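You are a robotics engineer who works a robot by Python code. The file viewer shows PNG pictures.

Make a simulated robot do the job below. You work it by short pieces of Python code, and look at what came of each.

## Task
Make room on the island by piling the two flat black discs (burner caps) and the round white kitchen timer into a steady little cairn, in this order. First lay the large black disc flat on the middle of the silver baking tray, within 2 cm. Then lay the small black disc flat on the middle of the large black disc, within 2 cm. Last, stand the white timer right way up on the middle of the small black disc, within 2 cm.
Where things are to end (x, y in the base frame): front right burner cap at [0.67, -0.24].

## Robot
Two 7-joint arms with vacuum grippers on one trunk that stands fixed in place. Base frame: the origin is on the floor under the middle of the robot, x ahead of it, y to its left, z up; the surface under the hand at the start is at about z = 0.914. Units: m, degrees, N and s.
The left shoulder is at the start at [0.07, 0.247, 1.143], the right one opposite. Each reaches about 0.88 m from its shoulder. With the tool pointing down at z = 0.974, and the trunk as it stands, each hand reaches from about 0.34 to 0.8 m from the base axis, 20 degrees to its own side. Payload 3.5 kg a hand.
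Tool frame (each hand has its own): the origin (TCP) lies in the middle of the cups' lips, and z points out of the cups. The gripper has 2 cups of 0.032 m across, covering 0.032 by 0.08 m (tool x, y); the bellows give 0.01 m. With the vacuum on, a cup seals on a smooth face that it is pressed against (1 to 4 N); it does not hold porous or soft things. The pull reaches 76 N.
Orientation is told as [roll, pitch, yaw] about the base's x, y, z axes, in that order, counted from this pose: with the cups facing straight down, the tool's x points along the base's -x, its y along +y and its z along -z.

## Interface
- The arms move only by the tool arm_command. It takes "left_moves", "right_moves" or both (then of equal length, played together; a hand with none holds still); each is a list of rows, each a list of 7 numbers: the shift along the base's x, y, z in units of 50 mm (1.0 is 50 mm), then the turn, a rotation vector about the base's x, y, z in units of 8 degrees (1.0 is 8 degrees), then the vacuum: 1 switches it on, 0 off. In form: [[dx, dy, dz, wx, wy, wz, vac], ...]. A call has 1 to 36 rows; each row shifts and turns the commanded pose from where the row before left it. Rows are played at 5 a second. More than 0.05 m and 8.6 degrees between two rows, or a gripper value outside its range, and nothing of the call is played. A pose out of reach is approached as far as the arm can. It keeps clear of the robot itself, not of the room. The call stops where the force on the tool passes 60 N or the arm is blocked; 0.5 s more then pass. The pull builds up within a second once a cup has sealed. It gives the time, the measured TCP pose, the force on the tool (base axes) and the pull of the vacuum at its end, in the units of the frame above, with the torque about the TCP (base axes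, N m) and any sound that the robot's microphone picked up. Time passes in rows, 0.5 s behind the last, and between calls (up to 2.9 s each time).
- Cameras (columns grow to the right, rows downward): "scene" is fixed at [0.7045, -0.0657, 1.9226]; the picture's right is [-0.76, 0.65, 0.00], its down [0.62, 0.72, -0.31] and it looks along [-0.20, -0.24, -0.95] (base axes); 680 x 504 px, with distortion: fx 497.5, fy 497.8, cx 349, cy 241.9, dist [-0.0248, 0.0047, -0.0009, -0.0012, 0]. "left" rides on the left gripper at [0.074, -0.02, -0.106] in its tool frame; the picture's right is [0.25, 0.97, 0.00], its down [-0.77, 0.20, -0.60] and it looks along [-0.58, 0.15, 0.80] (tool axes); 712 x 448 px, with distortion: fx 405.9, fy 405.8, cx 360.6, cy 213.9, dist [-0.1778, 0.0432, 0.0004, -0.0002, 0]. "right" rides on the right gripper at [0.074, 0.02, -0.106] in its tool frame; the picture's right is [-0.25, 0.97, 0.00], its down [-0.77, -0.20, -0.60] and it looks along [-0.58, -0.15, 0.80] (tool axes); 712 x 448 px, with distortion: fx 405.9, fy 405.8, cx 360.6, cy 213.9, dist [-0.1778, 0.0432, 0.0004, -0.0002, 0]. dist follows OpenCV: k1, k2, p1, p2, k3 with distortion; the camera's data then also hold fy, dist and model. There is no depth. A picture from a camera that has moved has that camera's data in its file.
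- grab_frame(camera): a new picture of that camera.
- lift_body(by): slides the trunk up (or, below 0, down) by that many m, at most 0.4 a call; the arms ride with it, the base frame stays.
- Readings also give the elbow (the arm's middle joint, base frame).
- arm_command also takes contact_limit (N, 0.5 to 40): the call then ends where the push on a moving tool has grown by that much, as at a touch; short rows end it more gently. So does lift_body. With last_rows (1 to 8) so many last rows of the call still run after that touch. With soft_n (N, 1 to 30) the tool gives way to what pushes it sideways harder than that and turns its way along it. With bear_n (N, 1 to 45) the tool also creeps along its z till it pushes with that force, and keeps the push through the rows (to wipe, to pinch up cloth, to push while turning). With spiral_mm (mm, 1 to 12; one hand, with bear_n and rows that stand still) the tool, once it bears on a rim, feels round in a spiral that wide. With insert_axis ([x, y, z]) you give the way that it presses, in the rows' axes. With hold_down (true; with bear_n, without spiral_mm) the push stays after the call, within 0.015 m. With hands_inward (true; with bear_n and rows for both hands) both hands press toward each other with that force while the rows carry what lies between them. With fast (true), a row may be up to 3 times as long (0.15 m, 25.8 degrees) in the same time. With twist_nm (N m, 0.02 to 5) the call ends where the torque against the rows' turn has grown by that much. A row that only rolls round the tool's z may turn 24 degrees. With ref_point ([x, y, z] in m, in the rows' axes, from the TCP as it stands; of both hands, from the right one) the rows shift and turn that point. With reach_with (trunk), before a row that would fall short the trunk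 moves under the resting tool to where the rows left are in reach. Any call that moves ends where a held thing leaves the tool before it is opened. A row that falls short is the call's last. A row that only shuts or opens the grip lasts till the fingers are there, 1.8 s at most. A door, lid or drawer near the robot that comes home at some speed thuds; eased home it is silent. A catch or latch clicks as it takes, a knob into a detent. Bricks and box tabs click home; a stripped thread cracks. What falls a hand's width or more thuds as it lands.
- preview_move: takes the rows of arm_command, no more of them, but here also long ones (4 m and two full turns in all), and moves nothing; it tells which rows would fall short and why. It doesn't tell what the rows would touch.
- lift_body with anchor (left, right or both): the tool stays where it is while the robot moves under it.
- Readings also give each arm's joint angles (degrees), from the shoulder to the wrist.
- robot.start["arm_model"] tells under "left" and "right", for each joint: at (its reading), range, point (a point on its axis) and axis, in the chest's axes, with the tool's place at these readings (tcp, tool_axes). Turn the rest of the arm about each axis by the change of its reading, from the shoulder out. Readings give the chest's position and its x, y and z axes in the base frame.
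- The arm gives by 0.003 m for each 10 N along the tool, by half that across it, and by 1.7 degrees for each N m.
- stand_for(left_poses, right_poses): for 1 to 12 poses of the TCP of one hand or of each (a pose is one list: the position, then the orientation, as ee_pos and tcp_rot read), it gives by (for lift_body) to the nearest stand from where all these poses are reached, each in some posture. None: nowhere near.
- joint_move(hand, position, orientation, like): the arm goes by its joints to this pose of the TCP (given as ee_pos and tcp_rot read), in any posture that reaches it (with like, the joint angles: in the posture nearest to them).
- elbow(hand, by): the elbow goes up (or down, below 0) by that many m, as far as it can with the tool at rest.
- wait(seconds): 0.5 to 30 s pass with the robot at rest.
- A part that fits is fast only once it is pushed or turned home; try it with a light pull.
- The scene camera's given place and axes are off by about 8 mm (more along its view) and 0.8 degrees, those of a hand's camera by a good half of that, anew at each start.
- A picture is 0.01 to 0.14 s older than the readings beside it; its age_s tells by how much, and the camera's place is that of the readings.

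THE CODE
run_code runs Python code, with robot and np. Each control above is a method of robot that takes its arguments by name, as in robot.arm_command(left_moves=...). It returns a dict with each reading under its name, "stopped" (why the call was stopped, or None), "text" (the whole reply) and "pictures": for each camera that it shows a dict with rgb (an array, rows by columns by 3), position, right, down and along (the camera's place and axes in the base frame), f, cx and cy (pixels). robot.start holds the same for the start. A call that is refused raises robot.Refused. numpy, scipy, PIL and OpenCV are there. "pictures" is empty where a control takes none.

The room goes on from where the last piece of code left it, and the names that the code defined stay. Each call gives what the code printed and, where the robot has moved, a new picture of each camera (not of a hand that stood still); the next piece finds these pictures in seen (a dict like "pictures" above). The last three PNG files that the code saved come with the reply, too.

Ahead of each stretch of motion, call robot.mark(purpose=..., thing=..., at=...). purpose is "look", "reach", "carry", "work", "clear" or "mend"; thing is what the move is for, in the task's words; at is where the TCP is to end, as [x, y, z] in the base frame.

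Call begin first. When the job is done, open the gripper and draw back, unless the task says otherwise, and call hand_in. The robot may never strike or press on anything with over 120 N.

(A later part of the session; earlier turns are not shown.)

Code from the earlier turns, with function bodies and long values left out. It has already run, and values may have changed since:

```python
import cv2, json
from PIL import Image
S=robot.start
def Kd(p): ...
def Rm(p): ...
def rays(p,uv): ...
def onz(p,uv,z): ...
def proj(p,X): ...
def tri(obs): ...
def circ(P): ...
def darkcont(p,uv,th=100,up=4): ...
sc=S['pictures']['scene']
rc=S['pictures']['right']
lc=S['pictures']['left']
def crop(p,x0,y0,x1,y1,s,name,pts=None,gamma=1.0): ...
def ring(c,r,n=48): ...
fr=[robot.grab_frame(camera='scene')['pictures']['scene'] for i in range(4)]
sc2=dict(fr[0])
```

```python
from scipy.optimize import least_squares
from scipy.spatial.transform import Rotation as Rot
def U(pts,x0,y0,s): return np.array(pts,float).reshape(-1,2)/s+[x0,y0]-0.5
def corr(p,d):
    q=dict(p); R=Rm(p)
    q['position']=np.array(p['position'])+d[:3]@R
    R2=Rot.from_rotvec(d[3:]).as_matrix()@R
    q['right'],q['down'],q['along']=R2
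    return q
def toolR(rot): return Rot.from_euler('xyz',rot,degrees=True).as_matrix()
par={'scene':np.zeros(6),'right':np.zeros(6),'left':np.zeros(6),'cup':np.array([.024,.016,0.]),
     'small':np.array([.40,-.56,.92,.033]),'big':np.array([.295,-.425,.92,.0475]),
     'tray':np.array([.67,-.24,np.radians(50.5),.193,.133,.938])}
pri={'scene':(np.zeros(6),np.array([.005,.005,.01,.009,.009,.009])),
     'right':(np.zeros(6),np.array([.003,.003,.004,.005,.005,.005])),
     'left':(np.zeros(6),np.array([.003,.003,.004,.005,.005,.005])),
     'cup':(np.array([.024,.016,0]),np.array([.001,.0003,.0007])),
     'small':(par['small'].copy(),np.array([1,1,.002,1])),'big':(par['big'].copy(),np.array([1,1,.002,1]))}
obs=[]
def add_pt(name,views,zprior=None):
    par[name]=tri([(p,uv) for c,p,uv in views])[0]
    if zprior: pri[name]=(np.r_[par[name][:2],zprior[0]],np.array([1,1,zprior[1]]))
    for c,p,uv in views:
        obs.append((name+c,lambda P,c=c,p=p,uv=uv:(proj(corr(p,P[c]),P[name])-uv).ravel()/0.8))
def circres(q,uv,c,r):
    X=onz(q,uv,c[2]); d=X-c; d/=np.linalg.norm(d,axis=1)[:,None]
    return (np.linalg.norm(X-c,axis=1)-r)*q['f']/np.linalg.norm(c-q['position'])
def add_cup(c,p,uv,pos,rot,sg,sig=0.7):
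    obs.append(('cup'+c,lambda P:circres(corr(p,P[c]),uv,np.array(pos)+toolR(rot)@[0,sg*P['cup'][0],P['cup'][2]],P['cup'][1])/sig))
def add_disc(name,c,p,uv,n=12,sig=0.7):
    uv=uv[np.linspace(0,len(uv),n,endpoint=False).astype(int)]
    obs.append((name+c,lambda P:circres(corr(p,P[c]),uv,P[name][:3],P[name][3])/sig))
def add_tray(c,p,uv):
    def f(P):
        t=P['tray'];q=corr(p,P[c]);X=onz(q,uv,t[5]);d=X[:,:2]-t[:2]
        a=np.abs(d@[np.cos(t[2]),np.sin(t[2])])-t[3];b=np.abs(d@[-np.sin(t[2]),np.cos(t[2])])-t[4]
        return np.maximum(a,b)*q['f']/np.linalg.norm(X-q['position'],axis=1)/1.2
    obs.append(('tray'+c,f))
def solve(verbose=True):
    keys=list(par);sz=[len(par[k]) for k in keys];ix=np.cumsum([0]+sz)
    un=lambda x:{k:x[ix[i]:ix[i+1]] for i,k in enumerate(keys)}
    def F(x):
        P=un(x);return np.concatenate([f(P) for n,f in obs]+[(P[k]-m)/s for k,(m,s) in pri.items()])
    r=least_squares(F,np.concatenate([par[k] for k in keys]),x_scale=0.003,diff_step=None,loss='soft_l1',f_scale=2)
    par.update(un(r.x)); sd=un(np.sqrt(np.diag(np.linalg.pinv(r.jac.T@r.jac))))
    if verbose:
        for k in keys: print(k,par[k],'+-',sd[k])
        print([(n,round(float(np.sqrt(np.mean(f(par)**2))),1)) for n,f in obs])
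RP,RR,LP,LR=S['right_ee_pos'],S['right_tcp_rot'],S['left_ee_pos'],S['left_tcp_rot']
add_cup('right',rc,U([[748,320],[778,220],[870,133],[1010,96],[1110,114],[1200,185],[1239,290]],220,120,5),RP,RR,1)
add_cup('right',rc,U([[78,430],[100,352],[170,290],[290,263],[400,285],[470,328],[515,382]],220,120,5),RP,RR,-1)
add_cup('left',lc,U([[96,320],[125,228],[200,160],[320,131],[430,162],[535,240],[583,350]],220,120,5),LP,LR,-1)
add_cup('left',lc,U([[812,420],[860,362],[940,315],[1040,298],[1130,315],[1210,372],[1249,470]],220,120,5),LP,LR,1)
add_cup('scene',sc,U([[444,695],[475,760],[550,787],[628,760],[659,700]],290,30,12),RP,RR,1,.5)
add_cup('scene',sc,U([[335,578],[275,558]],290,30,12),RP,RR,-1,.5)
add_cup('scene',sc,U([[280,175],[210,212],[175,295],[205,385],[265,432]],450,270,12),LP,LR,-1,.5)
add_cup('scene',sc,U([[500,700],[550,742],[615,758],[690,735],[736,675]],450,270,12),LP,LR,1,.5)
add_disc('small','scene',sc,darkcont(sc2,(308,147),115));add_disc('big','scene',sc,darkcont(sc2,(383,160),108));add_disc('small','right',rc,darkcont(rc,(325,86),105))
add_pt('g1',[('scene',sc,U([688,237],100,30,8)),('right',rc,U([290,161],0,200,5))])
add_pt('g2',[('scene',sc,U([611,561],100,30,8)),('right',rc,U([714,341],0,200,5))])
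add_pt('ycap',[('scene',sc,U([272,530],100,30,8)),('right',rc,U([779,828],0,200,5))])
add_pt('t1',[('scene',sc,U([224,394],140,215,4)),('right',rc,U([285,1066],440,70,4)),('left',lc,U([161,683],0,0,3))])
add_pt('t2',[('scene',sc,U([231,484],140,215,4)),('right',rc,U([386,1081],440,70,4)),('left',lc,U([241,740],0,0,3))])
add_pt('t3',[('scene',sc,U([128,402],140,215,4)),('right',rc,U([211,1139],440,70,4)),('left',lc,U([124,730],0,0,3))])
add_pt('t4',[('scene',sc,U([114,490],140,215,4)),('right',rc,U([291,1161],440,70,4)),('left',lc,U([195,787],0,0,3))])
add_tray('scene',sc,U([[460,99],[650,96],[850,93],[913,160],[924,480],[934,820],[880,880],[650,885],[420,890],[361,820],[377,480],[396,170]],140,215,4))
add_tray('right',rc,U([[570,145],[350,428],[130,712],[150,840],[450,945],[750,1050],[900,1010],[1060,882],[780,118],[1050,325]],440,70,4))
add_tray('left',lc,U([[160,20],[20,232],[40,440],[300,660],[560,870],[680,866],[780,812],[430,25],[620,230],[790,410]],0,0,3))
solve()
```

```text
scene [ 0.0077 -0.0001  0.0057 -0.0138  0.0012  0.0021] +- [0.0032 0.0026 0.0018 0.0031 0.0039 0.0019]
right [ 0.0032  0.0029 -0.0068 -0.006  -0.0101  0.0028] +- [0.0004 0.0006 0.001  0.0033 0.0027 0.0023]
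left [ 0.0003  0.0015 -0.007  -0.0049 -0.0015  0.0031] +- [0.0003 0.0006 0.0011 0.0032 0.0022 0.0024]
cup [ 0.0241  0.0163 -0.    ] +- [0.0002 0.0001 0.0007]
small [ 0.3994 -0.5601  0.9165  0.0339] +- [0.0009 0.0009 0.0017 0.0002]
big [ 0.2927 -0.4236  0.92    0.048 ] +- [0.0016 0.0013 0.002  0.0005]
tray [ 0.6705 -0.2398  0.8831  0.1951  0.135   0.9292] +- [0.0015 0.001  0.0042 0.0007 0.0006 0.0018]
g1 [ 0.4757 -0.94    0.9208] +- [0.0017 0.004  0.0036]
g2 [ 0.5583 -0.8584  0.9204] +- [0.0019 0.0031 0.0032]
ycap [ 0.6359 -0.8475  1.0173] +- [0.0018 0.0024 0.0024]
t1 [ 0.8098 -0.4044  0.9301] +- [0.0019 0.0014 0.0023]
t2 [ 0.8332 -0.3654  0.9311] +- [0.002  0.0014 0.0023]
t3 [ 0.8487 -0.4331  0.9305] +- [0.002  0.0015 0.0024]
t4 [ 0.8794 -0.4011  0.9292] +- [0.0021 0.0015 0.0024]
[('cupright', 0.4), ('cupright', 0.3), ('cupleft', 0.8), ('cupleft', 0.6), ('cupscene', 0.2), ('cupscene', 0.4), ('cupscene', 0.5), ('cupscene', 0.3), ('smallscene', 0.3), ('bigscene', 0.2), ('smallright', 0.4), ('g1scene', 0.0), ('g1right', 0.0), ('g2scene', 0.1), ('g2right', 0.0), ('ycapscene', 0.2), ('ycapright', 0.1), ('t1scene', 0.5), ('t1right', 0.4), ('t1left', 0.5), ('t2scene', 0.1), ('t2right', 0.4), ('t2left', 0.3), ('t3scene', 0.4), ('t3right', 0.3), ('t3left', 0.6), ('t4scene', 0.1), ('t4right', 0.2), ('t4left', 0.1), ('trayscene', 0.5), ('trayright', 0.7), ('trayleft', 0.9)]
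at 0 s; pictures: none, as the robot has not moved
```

```python
SC=corr(sc,par['scene']);RC=corr(rc,par['right'])
print('timer base R',circ(onz(RC,U([[200,180],[240,118],[330,85],[420,105],[480,160],[500,220]],220,120,5),0.915)))
for z in (0.96,0.97,0.98,.99): print('timer',onz(SC,U([268,322],220,80,6),z))
print('bottle',onz(SC,U([770,975],100,30,8),0.915),[onz(SC,U([553,603],100,30,8),z) for z in (1.07,1.09,1.11)])
def path(p0,wps,vac,step=0.04,yaw=0.0,ease=True):
    """smooth path through waypoints -> rows"""
    from scipy.interpolate import PchipInterpolator
    P=np.array([p0]+list(wps),float)
    s=np.r_[0,np.cumsum(np.linalg.norm(np.diff(P,axis=0),axis=1))]
    f=PchipInterpolator(s,P); ss=np.linspace(0,s[-1],400); Q=f(ss)
    L=np.r_[0,np.cumsum(np.linalg.norm(np.diff(Q,axis=0),axis=1))]
    n=1
    while True:
        w=np.array([min(1,(i+1)/3,(n-i)/3) for i in range(n)]) if ease else np.ones(n)
        w=w/w.sum()
        if (w*L[-1]).max()<=step and (w*abs(yaw)).max()<=7.5: break
        n+=1
    u=np.r_[0,np.cumsum(w)]*L[-1]
    X=np.array([np.interp(u,L,Q[:,k]) for k in range(3)]).T
    D=np.diff(X,axis=0)/0.05
    return [[float(a) for a in (*D[i],0,0,w[i]*yaw/8,vac)] for i in range(n)]
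def big_rows(pts):
    D=np.diff(np.array(pts,float),axis=0)
    return [[*(d[:3]/0.05),0,0,(d[3]/8 if len(d)>3 else 0),0] for d in D]
print(robot.preview_move(right_moves=big_rows([RP,[.2927,-.4236,.96],[.2927,-.4236,.915],[.2927,-.4236,.99],[.67,-.24,.99],[.67,-.24,.92],[.67,-.24,.99],[.40,-.584,.99],[.40,-.584,.915],[.40,-.584,.99],[.67,-.264,.99],[.67,-.264,.925],[.67,-.264,1.02],[.465,-.645,1.02],[.465,-.645,.97]]))['text'])
crop(sc2,240,112,330,172,14,'a.png')
```

```text
timer base R (array([ 0.4684, -0.6199]), np.float64(0.03134817128849485), np.float64(9.318230901585428e-05))
timer [[ 0.4638 -0.6273  0.96  ]]
timer [[ 0.4663 -0.6214  0.97  ]]
timer [[ 0.4687 -0.6155  0.98  ]]
timer [[ 0.4711 -0.6096  0.99  ]]
bottle [[ 0.6003 -0.7171  0.915 ]] [array([[ 0.5971, -0.7379,  1.07  ]]), array([[ 0.5995, -0.722 ,  1.09  ]]), array([[ 0.6019, -0.706 ,  1.11  ]])]
every row is in reach
at 0 s; pictures: scene, a.png
```

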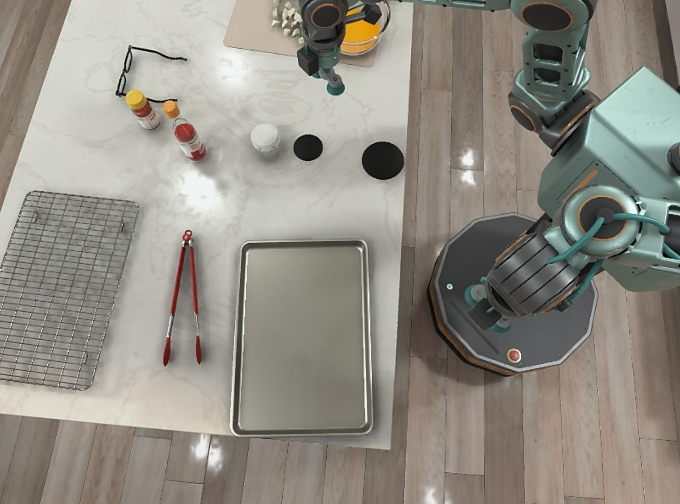

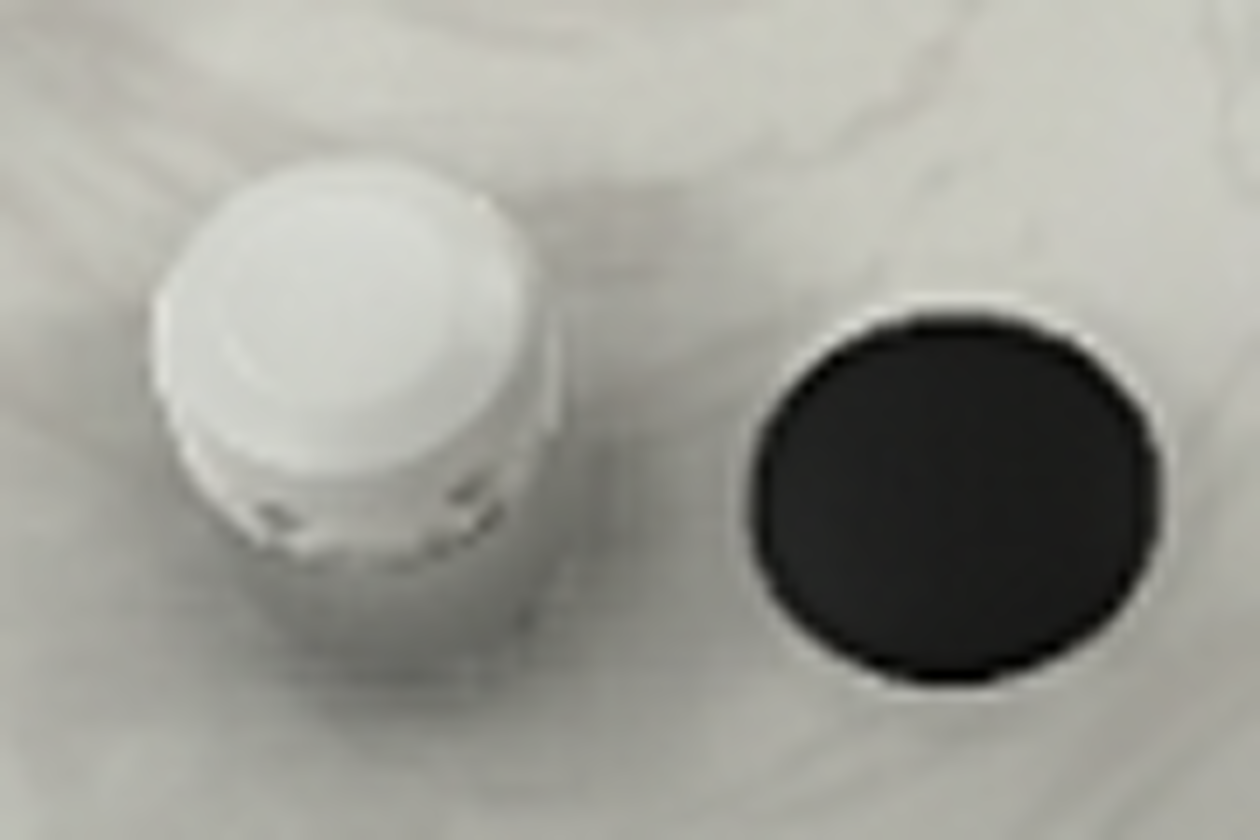

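```python
cmd=np.array(RP,float)
def go(wps,vac,**k):
    global cmd,last
    pk={a:k.pop(a) for a in ('step','yaw','ease') if a in k}
    rows=path(cmd,wps,vac,**pk)
    last=robot.arm_command(right_moves=rows,**k)
    cmd=np.array(last['right_ee_pos'],float) if last['stopped'] else np.array(wps[-1],float)
    print(len(rows),'rows');show(last);return last
def show(r):
    print('\n'.join(l for l in r['text'].split('\n') if not l.startswith(('left','chest axes','trunk'))))
robot.mark(purpose='reach',thing='large black disc',at=[0.2927,-0.4236,0.921])
r1=go([[.298,-.431,1.03],[.2927,-.4236,.95]],0)
```

```text
9 rows
time_s: 2.3
right_ee_pos: [0.2909, -0.4254, 0.9516]
right_tcp_rot: [0.1, 0.1, 0.0]
right_contact_force: [1.0, 0.7, -0.3]
right_torque: [0.01, -0.01, -0.03]
right_pull: 0.0
right_joint angles: [142.9, -3.0, -55.2, 142.3, -32.3, -14.1, -39.5]
right_elbow: [0.3017, -0.2526, 1.4173]
right joints allow a turn about the tool's z of: [210.0, -130.0]
chest position: [0.0004, 0.0008, 1.144]
at 2 s; pictures: scene, right
```

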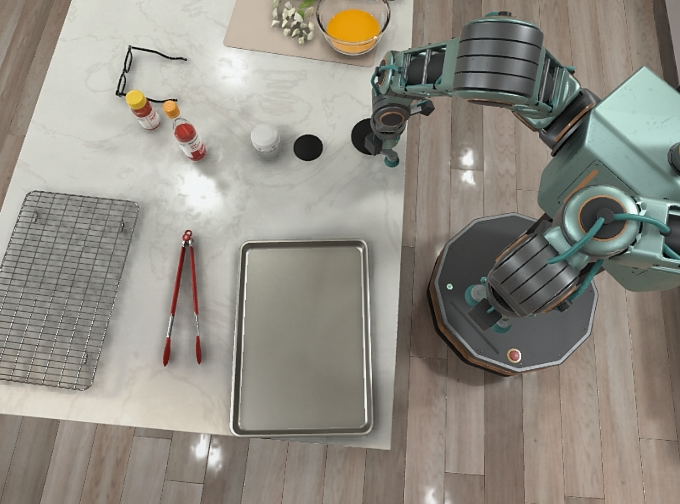

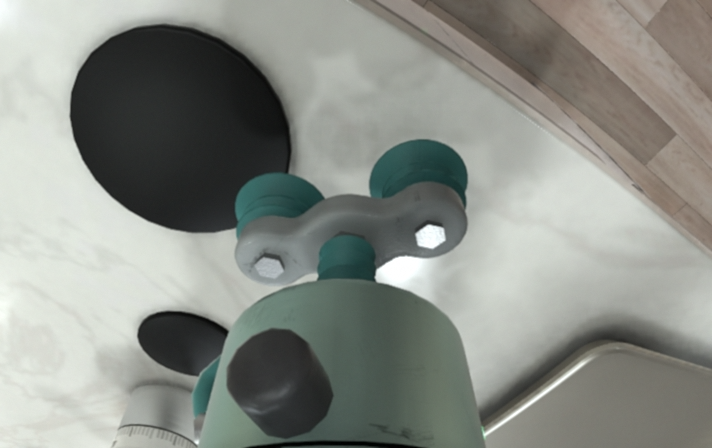

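```python
ra=r1['pictures']['right']; rb=seen['right']; g=robot.grab_frame(camera='right'); rc1=g['pictures']['right']
print(g['text'])
sc3=robot.grab_frame(camera='scene')['pictures']['scene']
def discpts(p,uv,th,keep):
    c=darkcont(p,uv,th); return c[keep(c)]
for p in (ra,rb,rc1):
    c=discpts(p,(180,120),95,lambda c:((c[:,0]<225)&(c[:,1]<240))|((c[:,0]<300)&(c[:,1]<160)))
    print(p['position'],[circ(onz(corr(p,par['right']),c,z)) for z in (.914,.918,.922)])
crop(rc1,50,0,330,260,4,'a.png',gamma=0.55)
crop(rc1,90,290,260,448,6,'b.png',gamma=0.7)
crop(sc3,330,100,420,190,10,'c.png',proj(SC,np.r_[ring(np.array(r1['right_ee_pos'])+[0,.024,0],.016),ring(np.array(r1['right_ee_pos'])-[0,.024,0],.016)]))
```

```text
Traceback (most recent call last):
  File "code9", line 2, in <module>
    ra=r1['pictures']['right']; rb=seen['right']; g=robot.grab_frame(camera='right'); rc1=g['pictures']['right']
       ~~~~~~~~~~~~~~^^^^^^^^^
KeyError: 'right'
at 2 s; pictures: none, as the robot has not moved
```

```python
rb=seen['right']; g=robot.grab_frame(camera='right'); rc1=g['pictures']['right']
print(g['text'],g.keys())
sc3=robot.grab_frame(camera='scene')['pictures']['scene']
def discpts(p,uv,th,keep):
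    c=darkcont(p,uv,th); return c[keep(c)]
for p in (rb,rc1):
    c=discpts(p,(180,120),95,lambda c:((c[:,0]<225)&(c[:,1]<240))|((c[:,0]<300)&(c[:,1]<160)))
    print(p['position'],[circ(onz(corr(p,par['right']),c,z)) for z in (.914,.918,.922)])
crop(rc1,50,0,330,260,4,'a.png',gamma=0.55)
crop(rc1,90,290,260,448,6,'b.png',gamma=0.7)
crop(sc3,330,100,420,190,10,'c.png',proj(SC,np.r_[ring(np.array(r1['right_ee_pos'])+[0,.024,0],.016),ring(np.array(r1['right_ee_pos'])-[0,.024,0],.016)]))
```

```text
taken dict_keys(['stopped', 'text', 'taken', 'pictures'])
[ 0.2166 -0.4053  1.0579] [(array([ 0.2697, -0.4947]), np.float64(0.049540378248738096), np.float64(0.0003640202230063011)), (array([ 0.2683, -0.4923]), np.float64(0.04822851061401037), np.float64(0.0003543806852023434)), (array([ 0.2669, -0.4898]), np.float64(0.04691664297927555), np.float64(0.0003447411473983857))]
[ 0.2166 -0.4053  1.0579] [(array([ 0.2698, -0.4944]), np.float64(0.04984023836549506), np.float64(0.0004997734329135991)), (array([ 0.2684, -0.492 ]), np.float64(0.04852043020233267), np.float64(0.00048653904483428263)), (array([ 0.267 , -0.4895]), np.float64(0.04720062203914824), np.float64(0.0004733046567549709))]
at 2 s; pictures: a.png, b.png, c.png
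```

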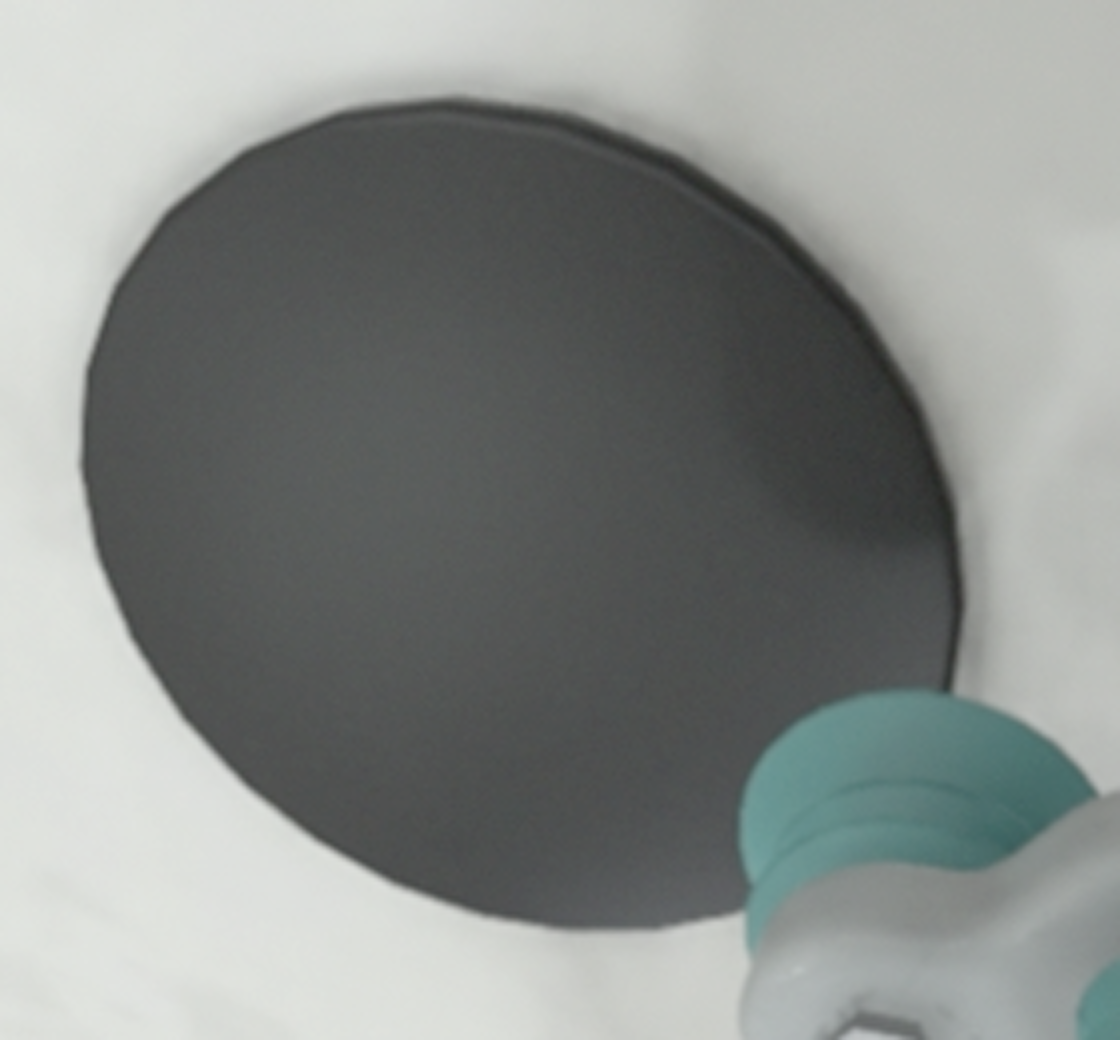

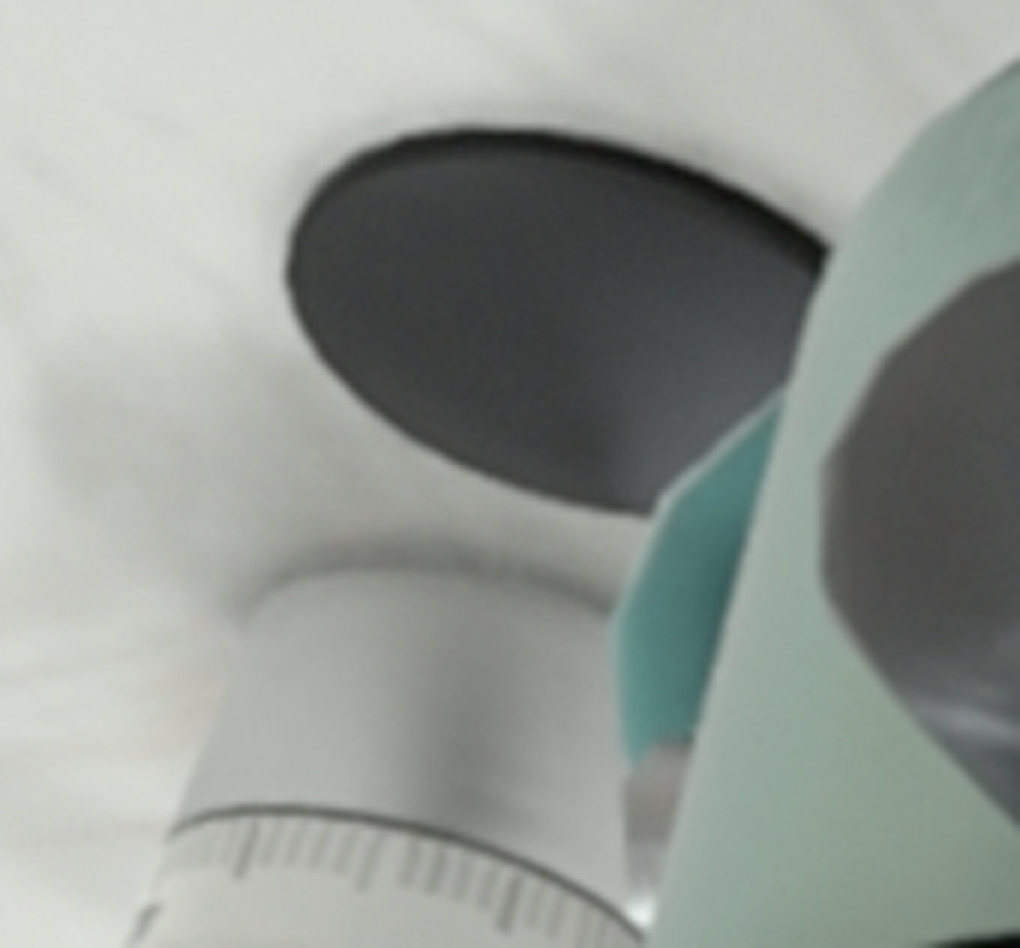

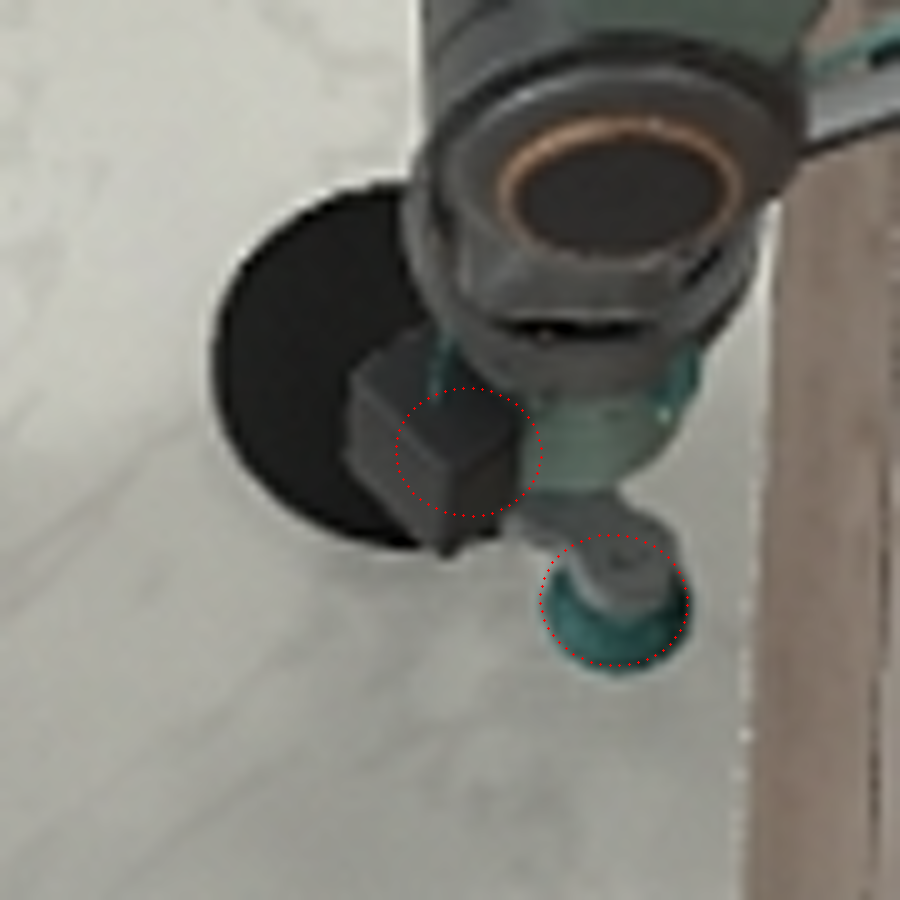

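```python
par['big2']=np.array([.268,-.492,.918,.048]);pri['big2']=(par['big2'].copy(),np.array([1,1,.002,1]))
add_disc('big2','right',rc1,discpts(rc1,(180,120),90,lambda c:((c[:,0]<225)&(c[:,1]<240))|((c[:,0]<300)&(c[:,1]<160))),sig=1.2)
add_disc('big2','scene',sc,discpts(sc3,(358,136),112,lambda c:(c[:,0]<368)&(c[:,1]>115)&(c[:,1]<158)),n=8)
add_disc('small','right',rc1,discpts(rc1,(175,340),100,lambda c:(c[:,0]<196)&(c[:,1]>300)&(c[:,1]<377)|((c[:,0]<222)&(c[:,1]>300)&(c[:,1]<332))),n=10,sig=2)
add_cup('scene',sc,U([[546,610],[570,657],[618,674],[668,657],[691,610]],330,100,10),r1['right_ee_pos'],r1['right_tcp_rot'],1,.5)
solve()
print(robot.preview_move(right_moves=big_rows([cmd,[.268,-.492,.935],[.268,-.492,.912]]))['text'])
```

```text
scene [ 0.0086  0.0056  0.0082 -0.0206  0.0017  0.0054] +- [0.0022 0.0018 0.0017 0.0021 0.0025 0.0015]
right [ 0.0033  0.0031 -0.0055 -0.0084 -0.0092  0.005 ] +- [0.0003 0.0005 0.0008 0.0026 0.0022 0.002 ]
left [ 0.0003  0.002  -0.0058 -0.0095 -0.0012  0.0024] +- [0.0003 0.0006 0.0009 0.003  0.0019 0.0024]
cup [ 0.0239  0.0162 -0.0001] +- [0.0001 0.0001 0.0006]
small [ 0.3986 -0.5604  0.9175  0.0339] +- [0.0007 0.0007 0.0009 0.0002]
big [ 0.2915 -0.4255  0.92    0.0481] +- [0.0013 0.0012 0.002  0.0005]
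tray [ 0.6689 -0.2404  0.8857  0.1944  0.1347  0.9277] +- [0.0011 0.0009 0.0041 0.0006 0.0006 0.0017]
g1 [ 0.4764 -0.9416  0.9195] +- [0.0016 0.0037 0.0035]
g2 [ 0.5586 -0.859   0.9195] +- [0.0017 0.0028 0.0032]
ycap [ 0.6366 -0.848   1.0159] +- [0.0017 0.0023 0.0024]
t1 [ 0.8083 -0.4045  0.9283] +- [0.0016 0.0013 0.0021]
t2 [ 0.8317 -0.3655  0.9293] +- [0.0016 0.0013 0.0022]
t3 [ 0.8472 -0.4331  0.9286] +- [0.0017 0.0014 0.0022]
t4 [ 0.8778 -0.401   0.9272] +- [0.0018 0.0014 0.0023]
big2 [ 0.2683 -0.4914  0.9186  0.0478] +- [0.0005 0.0006 0.0011 0.0003]
[('cupright', 0.4), ('cupright', 0.2), ('cupleft', 0.8), ('cupleft', 0.5), ('cupscene', 0.2), ('cupscene', 0.5), ('cupscene', 0.7), ('cupscene', 0.2), ('smallscene', 0.3), ('bigscene', 0.2), ('smallright', 0.6), ('g1scene', 0.6), ('g1right', 0.3), ('g2scene', 0.4), ('g2right', 0.2), ('ycapscene', 0.6), ('ycapright', 0.4), ('t1scene', 0.4), ('t1right', 0.4), ('t1left', 0.5), ('t2scene', 0.1), ('t2right', 0.3), ('t2left', 0.3), ('t3scene', 0.4), ('t3right', 0.3), ('t3left', 0.6), ('t4scene', 0.2), ('t4right', 0.1), ('t4left', 0.2), ('trayscene', 0.6), ('trayright', 0.6), ('trayleft', 0.9), ('big2right', 0.8), ('big2scene', 1.1), ('smallright', 1.3), ('cupscene', 0.6)]
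every row is in reach
at 2 s; pictures: scene
```

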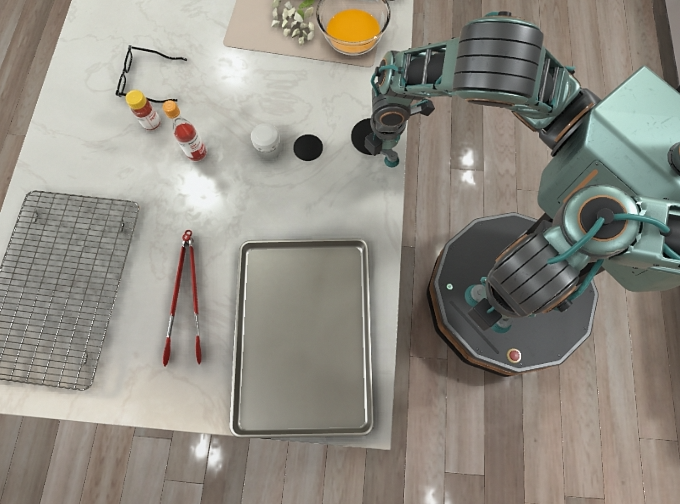

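```python
robot.mark(purpose='reach',thing='large black disc',at=[0.2683,-0.4914,0.92])
r2=go([[.273,-.478,.945],[.2683,-.4914,.936]],0)
p=robot.grab_frame(camera='right')['pictures']['right']
crop(p,150,0,560,300,3,'a.png',proj(corr(p,par['right']),ring(par['big2'][:3],par['big2'][3],120)),gamma=.7)
```

```text
2 rows
time_s: 4.0
right_ee_pos: [0.268, -0.4918, 0.936]
right_tcp_rot: [0.1, 0.1, 0.0]
right_contact_force: [-0.1, 0.5, 0.2]
right_torque: [0.0, 0.0, 0.0]
right_pull: 0.1
right_joint angles: [141.3, 8.7, -62.0, 136.2, -30.8, -14.3, -49.3]
right_elbow: [0.2985, -0.3291, 1.4076]
right joints allow a turn about the tool's z of: [220.0, -120.0]
chest position: [0.0004, 0.0012, 1.144]
at 4 s; pictures: scene, right, a.png
```

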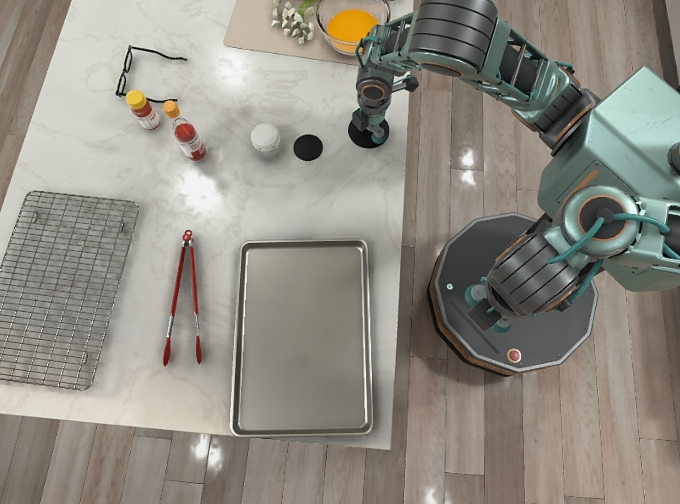

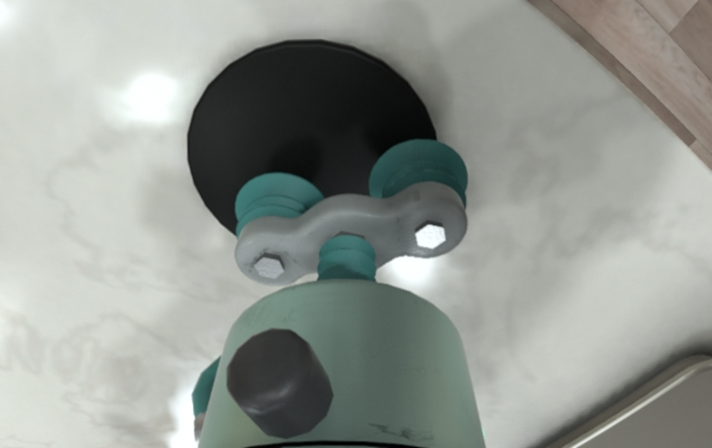

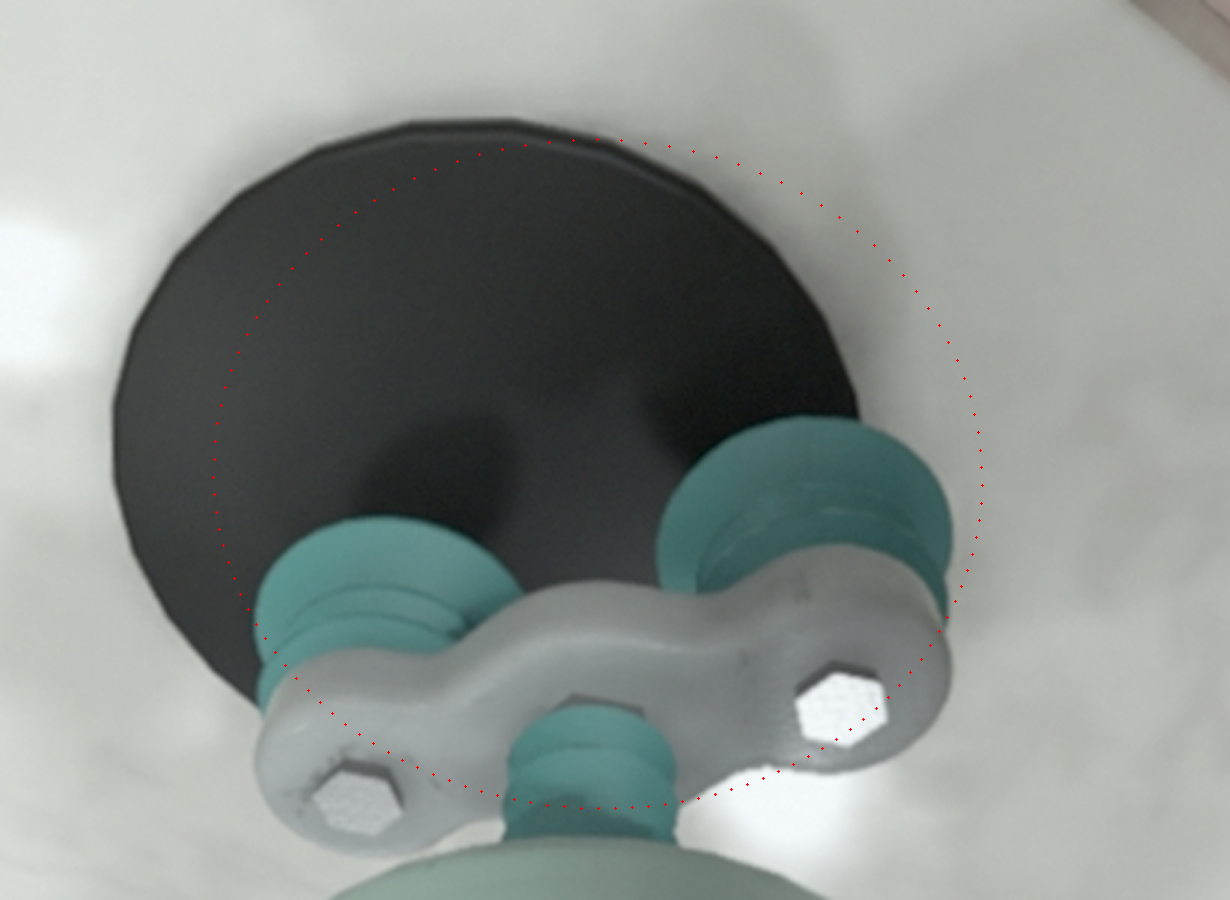

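```python
def teal_keep(p):
    # mask of gripper (fixed in picture): drop contour points near the cups / bracket
    m=np.zeros((448,712),np.uint8)
    poly=np.array([[228,260],[228,200],[245,172],[280,165],[315,176],[330,190],[362,188],[366,160],[395,135],[425,132],[460,146],[476,180],[476,240],[470,330],[495,448],[185,448],[185,370],[220,330]])
    cv2.fillPoly(m,[poly],1)
    return lambda c:(m[np.clip(c[:,1].round().astype(int),0,447),np.clip(c[:,0].round().astype(int),0,711)]==0)&(c[:,1]>2)&(c[:,0]>2)&(c[:,0]<709)
def meas(p,uv,z,th=90):
    return circ(onz(corr(p,par['right']),discpts(p,uv,th,teal_keep(p)),z))
print(meas(p,(300,110),.9186),meas(seen['right'],(300,110),.9186))
w=robot.wait(seconds=0.5)
p2=robot.grab_frame(camera='right')['pictures']['right']
print(w['time_s'],w['right_ee_pos'],meas(p2,(300,110),.9186))
s4=robot.grab_frame(camera='scene')['pictures']['scene']
crop(s4,330,100,420,190,10,'c.png',proj(corr(sc,par['scene']),ring(par['big2'][:3],par['big2'][3],120)))
```

```text
(array([ 0.2629, -0.5028]), np.float64(0.04776590701733645), np.float64(0.0003234438324395675)) (array([ 0.2625, -0.5031]), np.float64(0.04737510717894805), np.float64(0.0002612171332026851))
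4.6 [0.2679, -0.492, 0.9359] (array([ 0.2623, -0.5033]), np.float64(0.04728983649318387), np.float64(0.0002395880642531774))
at 5 s; pictures: scene, c.png
```

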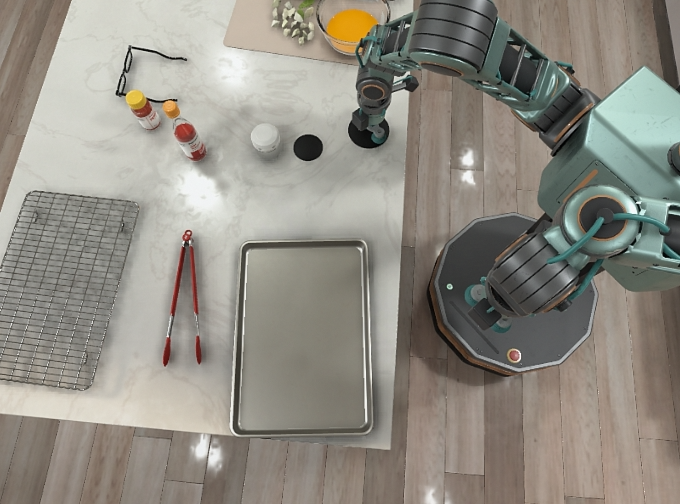

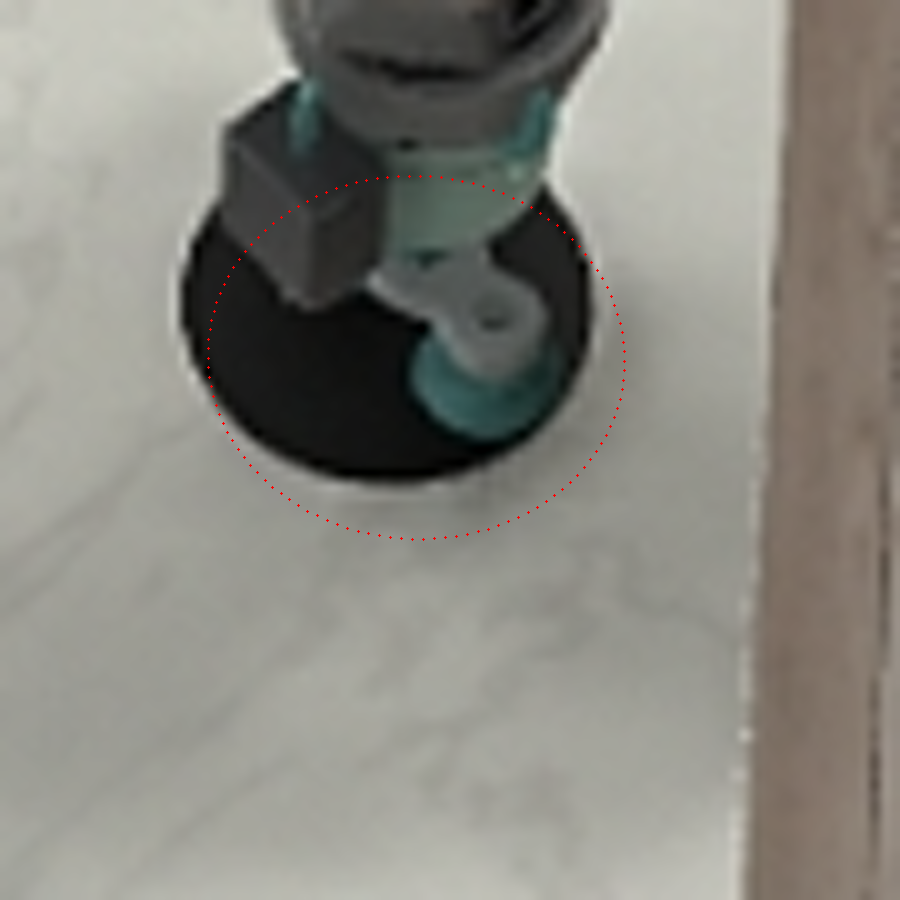

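```python
robot.mark(purpose='reach',thing='large black disc',at=[0.2625,-0.503,0.918])
cur=np.array(w['right_ee_pos'])
d=np.array([.2624,-.5032])-cur[:2]
rows=[[d[0]*.45/.05,d[1]*.45/.05,-.002/.05,0,0,0,0],[d[0]*.35/.05,d[1]*.35/.05,-.003/.05,0,0,0,0],[d[0]*.2/.05,d[1]*.2/.05,-.004/.05,0,0,0,0]]+[[0,0,-.003/.05,0,0,0,1]]*5
r3=robot.arm_command(right_moves=[[float(a) for a in r] for r in rows],contact_limit=7)
show(r3)
```

```text
time_s: 6.7
right_ee_pos: [0.263, -0.5028, 0.9208]
right_tcp_rot: [0.0, 0.0, 0.0]
right_contact_force: [0.3, -0.5, 0.9]
right_torque: [-0.08, 0.0, -0.01]
right_pull: 75.1
right_joint angles: [139.5, 12.1, -61.8, 134.8, -30.5, -12.1, -50.7]
right_elbow: [0.3021, -0.3483, 1.3913]
right joints allow a turn about the tool's z of: [220.0, -120.0]
chest position: [0.0002, 0.0013, 1.1439]
stopped in row 8 (right hand): the force on the tool changed by as much as was asked; the commanded pose now lies on the row's line, as far along as the tool got
at 7 s; pictures: scene, right
```

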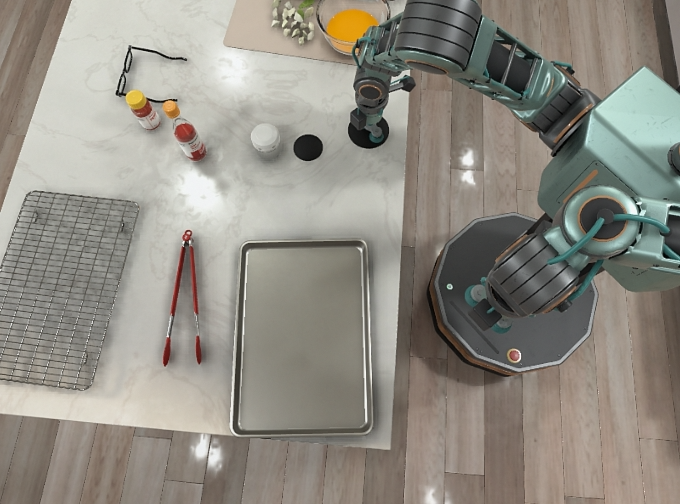

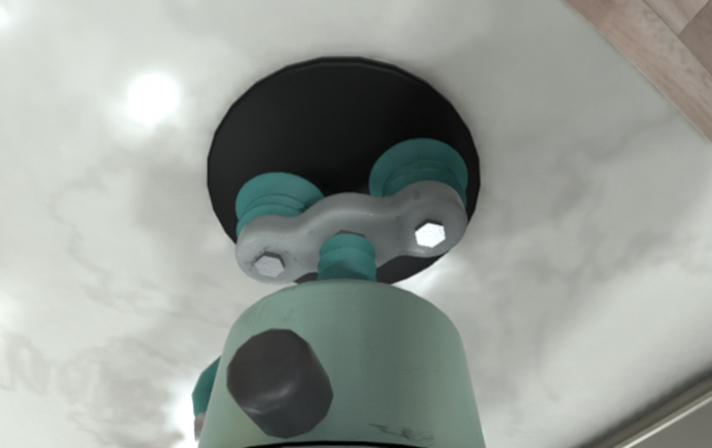

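```python
m=meas(seen['right'],(330,100),.9186,th=80);print(m)
cmd=np.array(r3['right_ee_pos'],float)
off=m[0]-cmd[:2];print(off)
T=np.array([.6695,-.2402])
t=T-off
robot.mark(purpose='carry',thing='large black disc',at=[float(t[0]),float(t[1]),0.922])
r4=go([[.268,-.500,.955],[.33,-.46,.99],[.60,-.285,.99],[t[0]-.004,t[1]-.003,.96],[t[0],t[1],.935]],1)
```

```text
(array([ 0.2618, -0.5058]), np.float64(0.04662229772202012), np.float64(0.00020193705731878846))
[-0.0012 -0.003 ]
16 rows
time_s: 10.3
right_ee_pos: [0.671, -0.2378, 0.9359]
right_tcp_rot: [0.2, 0.1, -0.1]
right_contact_force: [0.2, 0.1, -2.7]
right_torque: [0.0, -0.01, -0.01]
right_pull: 75.5
right_joint angles: [120.2, -7.3, -16.6, 68.1, -28.6, -49.8, 20.4]
right_elbow: [0.3934, -0.2053, 1.294]
right joints allow a turn about the tool's z of: [230.0, -230.0]
chest position: [0.0005, 0.001, 1.1439]
at 10 s; pictures: scene, right
```

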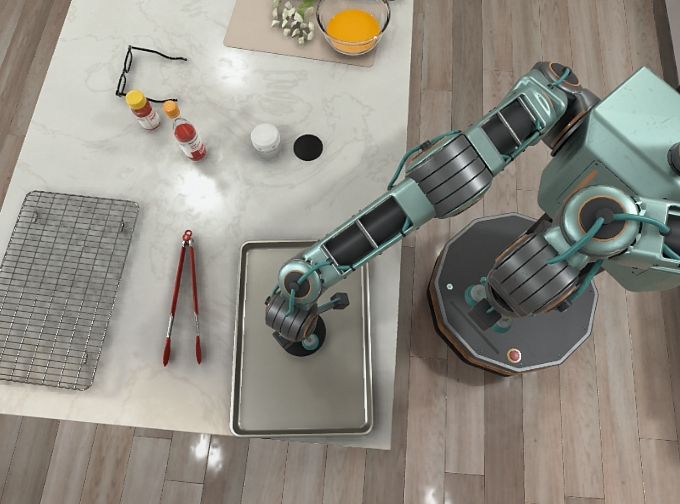

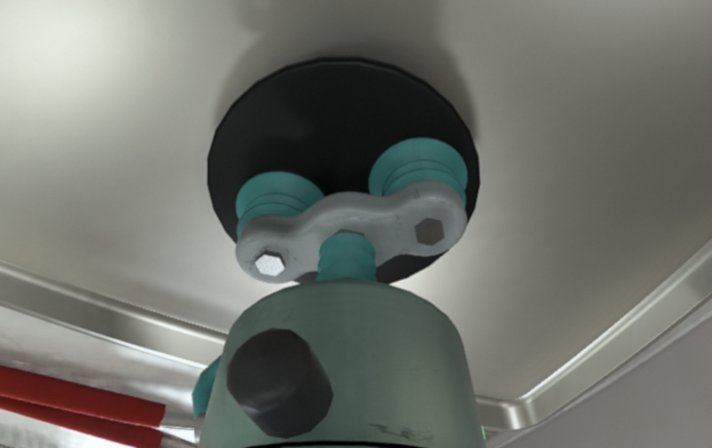

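```python
def down(dist,vac,lim,step=.003,dxy=(0,0)):
    global cmd
    n=int(round(dist/step))
    rows=[[0,0,-step/.05,0,0,0,vac] for i in range(n)]
    for i in range(2):
        rows[i][0]=float(dxy[0]/2/.05);rows[i][1]=float(dxy[1]/2/.05)
    r=robot.arm_command(right_moves=rows,contact_limit=lim);show(r)
    cmd=np.array(r['right_ee_pos'],float);return r
r5=down(.021,1,5)
s5=robot.grab_frame(camera='scene')['pictures']['scene'];SC=corr(sc,par['scene'])
def trayline():
    t=par['tray'];a=np.array([np.cos(t[2]),np.sin(t[2]),0]);b=np.array([-a[1],a[0],0]);c=np.array([t[0],t[1],t[5]]);u=np.linspace(-1,1,40)[:,None]
    return np.r_[c+a*t[3]+u*b*t[4],c-a*t[3]+u*b*t[4],c+b*t[4]+u*a*t[3],c-b*t[4]+u*a*t[3]]
crop(s5,200,225,410,450,5,'a.png',proj(SC,np.r_[trayline(),ring([*T,.919],.0475)]))
```

```text
time_s: 11.9
right_ee_pos: [0.6716, -0.237, 0.9235]
right_tcp_rot: [0.1, 0.1, -0.1]
right_contact_force: [0.0, -0.5, -2.4]
right_torque: [-0.02, 0.02, 0.0]
right_pull: 75.0
right_joint angles: [119.2, -7.3, -16.6, 68.0, -28.2, -49.0, 20.1]
right_elbow: [0.3956, -0.2094, 1.2883]
right joints allow a turn about the tool's z of: [230.0, -230.0]
chest position: [0.0002, 0.0011, 1.1438]
stopped in row 6 (right hand): the force on the tool changed by as much as was asked; the commanded pose now lies on the row's line, as far along as the tool got
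at 12 s; pictures: scene, right, a.png
```

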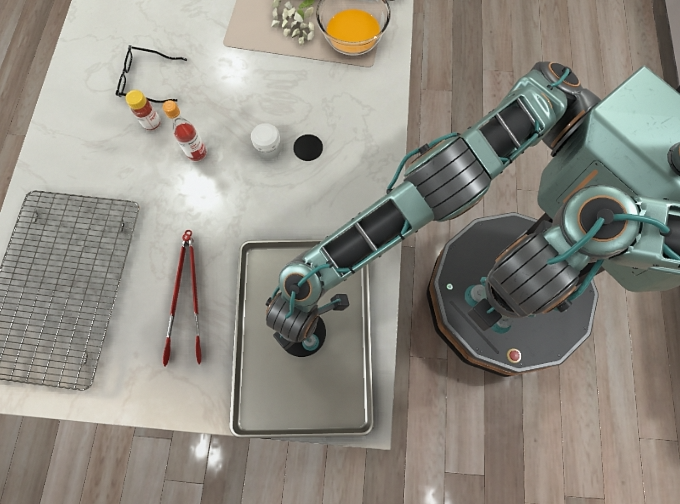

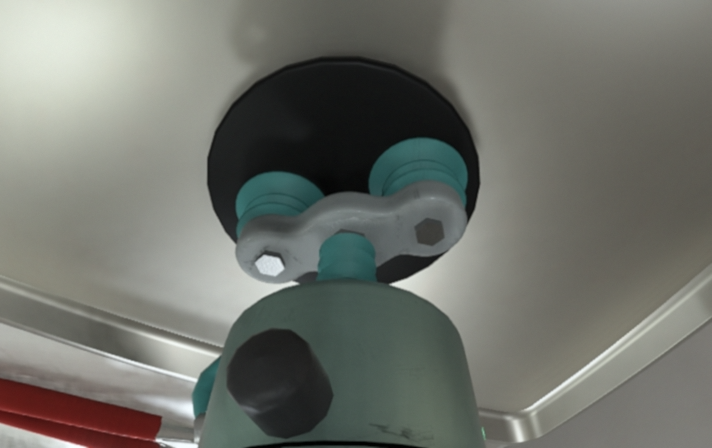

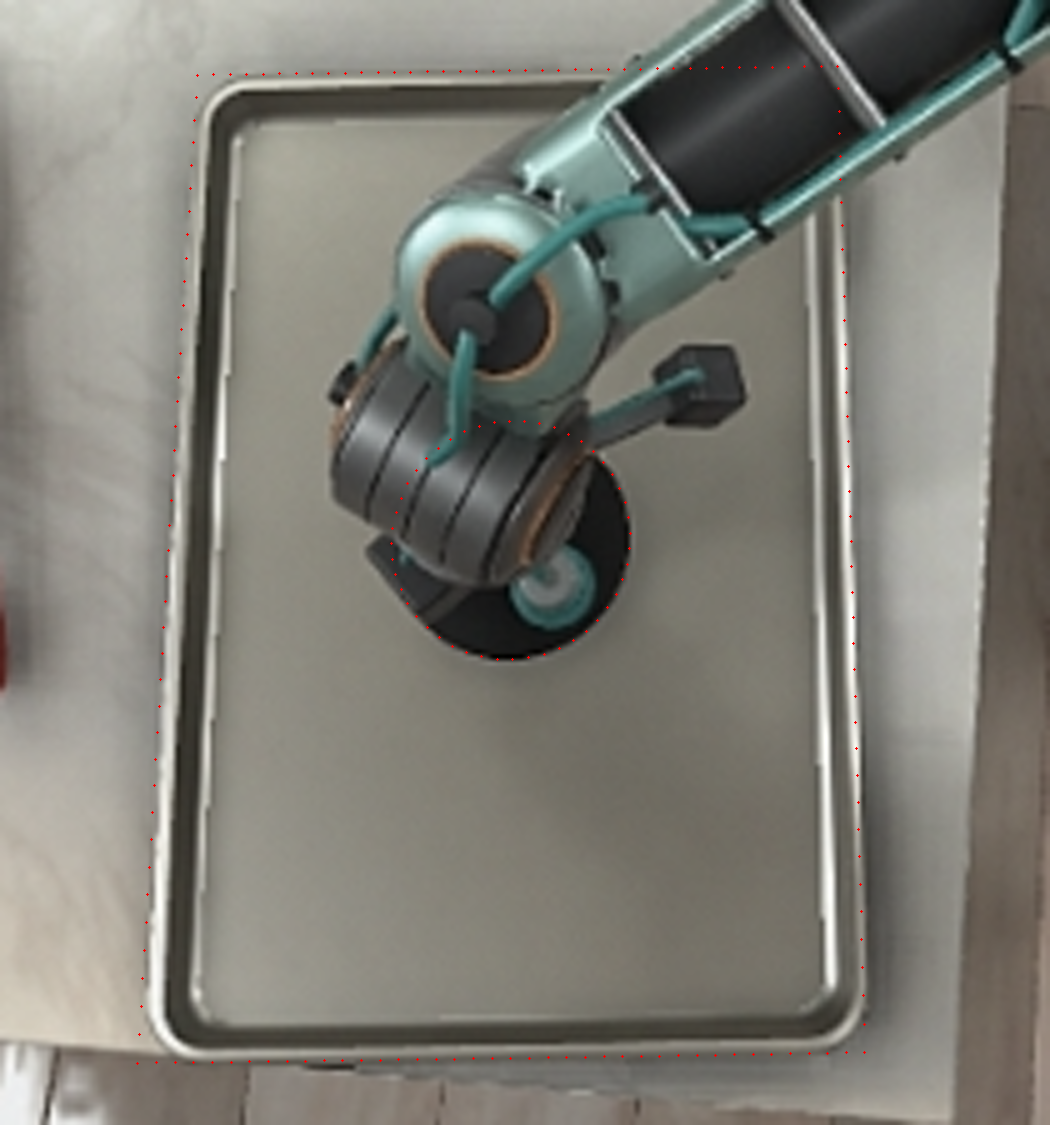

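```python
r6=robot.arm_command(right_moves=[[0,0,-.0012/.05,0,0,0,1]]);show(r6)
if r6['right_contact_force'][2]>-1.5:
    robot.mark(purpose='clear',thing='large black disc',at=[0.671,-0.237,0.96])
    r7=robot.arm_command(right_moves=[[0,0,0,0,0,0,0]]);show(r7)
```

```text
time_s: 12.3
right_ee_pos: [0.6717, -0.2371, 0.9233]
right_tcp_rot: [0.0, 0.0, -0.1]
right_contact_force: [0.0, 0.2, 0.1]
right_torque: [-0.07, 0.03, -0.01]
right_pull: 75.1
right_joint angles: [119.1, -7.4, -16.7, 67.9, -28.1, -49.0, 20.1]
right_elbow: [0.398, -0.2103, 1.2903]
right joints allow a turn about the tool's z of: [230.0, -230.0]
chest position: [-0.0001, 0.0012, 1.1439]
time_s: 13.7
right_ee_pos: [0.6706, -0.2368, 0.9216]
right_tcp_rot: [0.0, 0.0, -0.1]
right_contact_force: [-0.3, -0.1, 0.3]
right_mean force: [0.14, -0.16, 0.67]
right_torque: [0.01, 0.0, 0.01]
right_pull: 0.0
right_joint angles: [119.1, -7.6, -16.7, 68.2, -28.1, -48.7, 20.1]
right_elbow: [0.398, -0.2103, 1.2903]
right joints allow a turn about the tool's z of: [230.0, -230.0]
chest position: [0.0004, 0.0009, 1.1438]
at 14 s; pictures: scene, right
```

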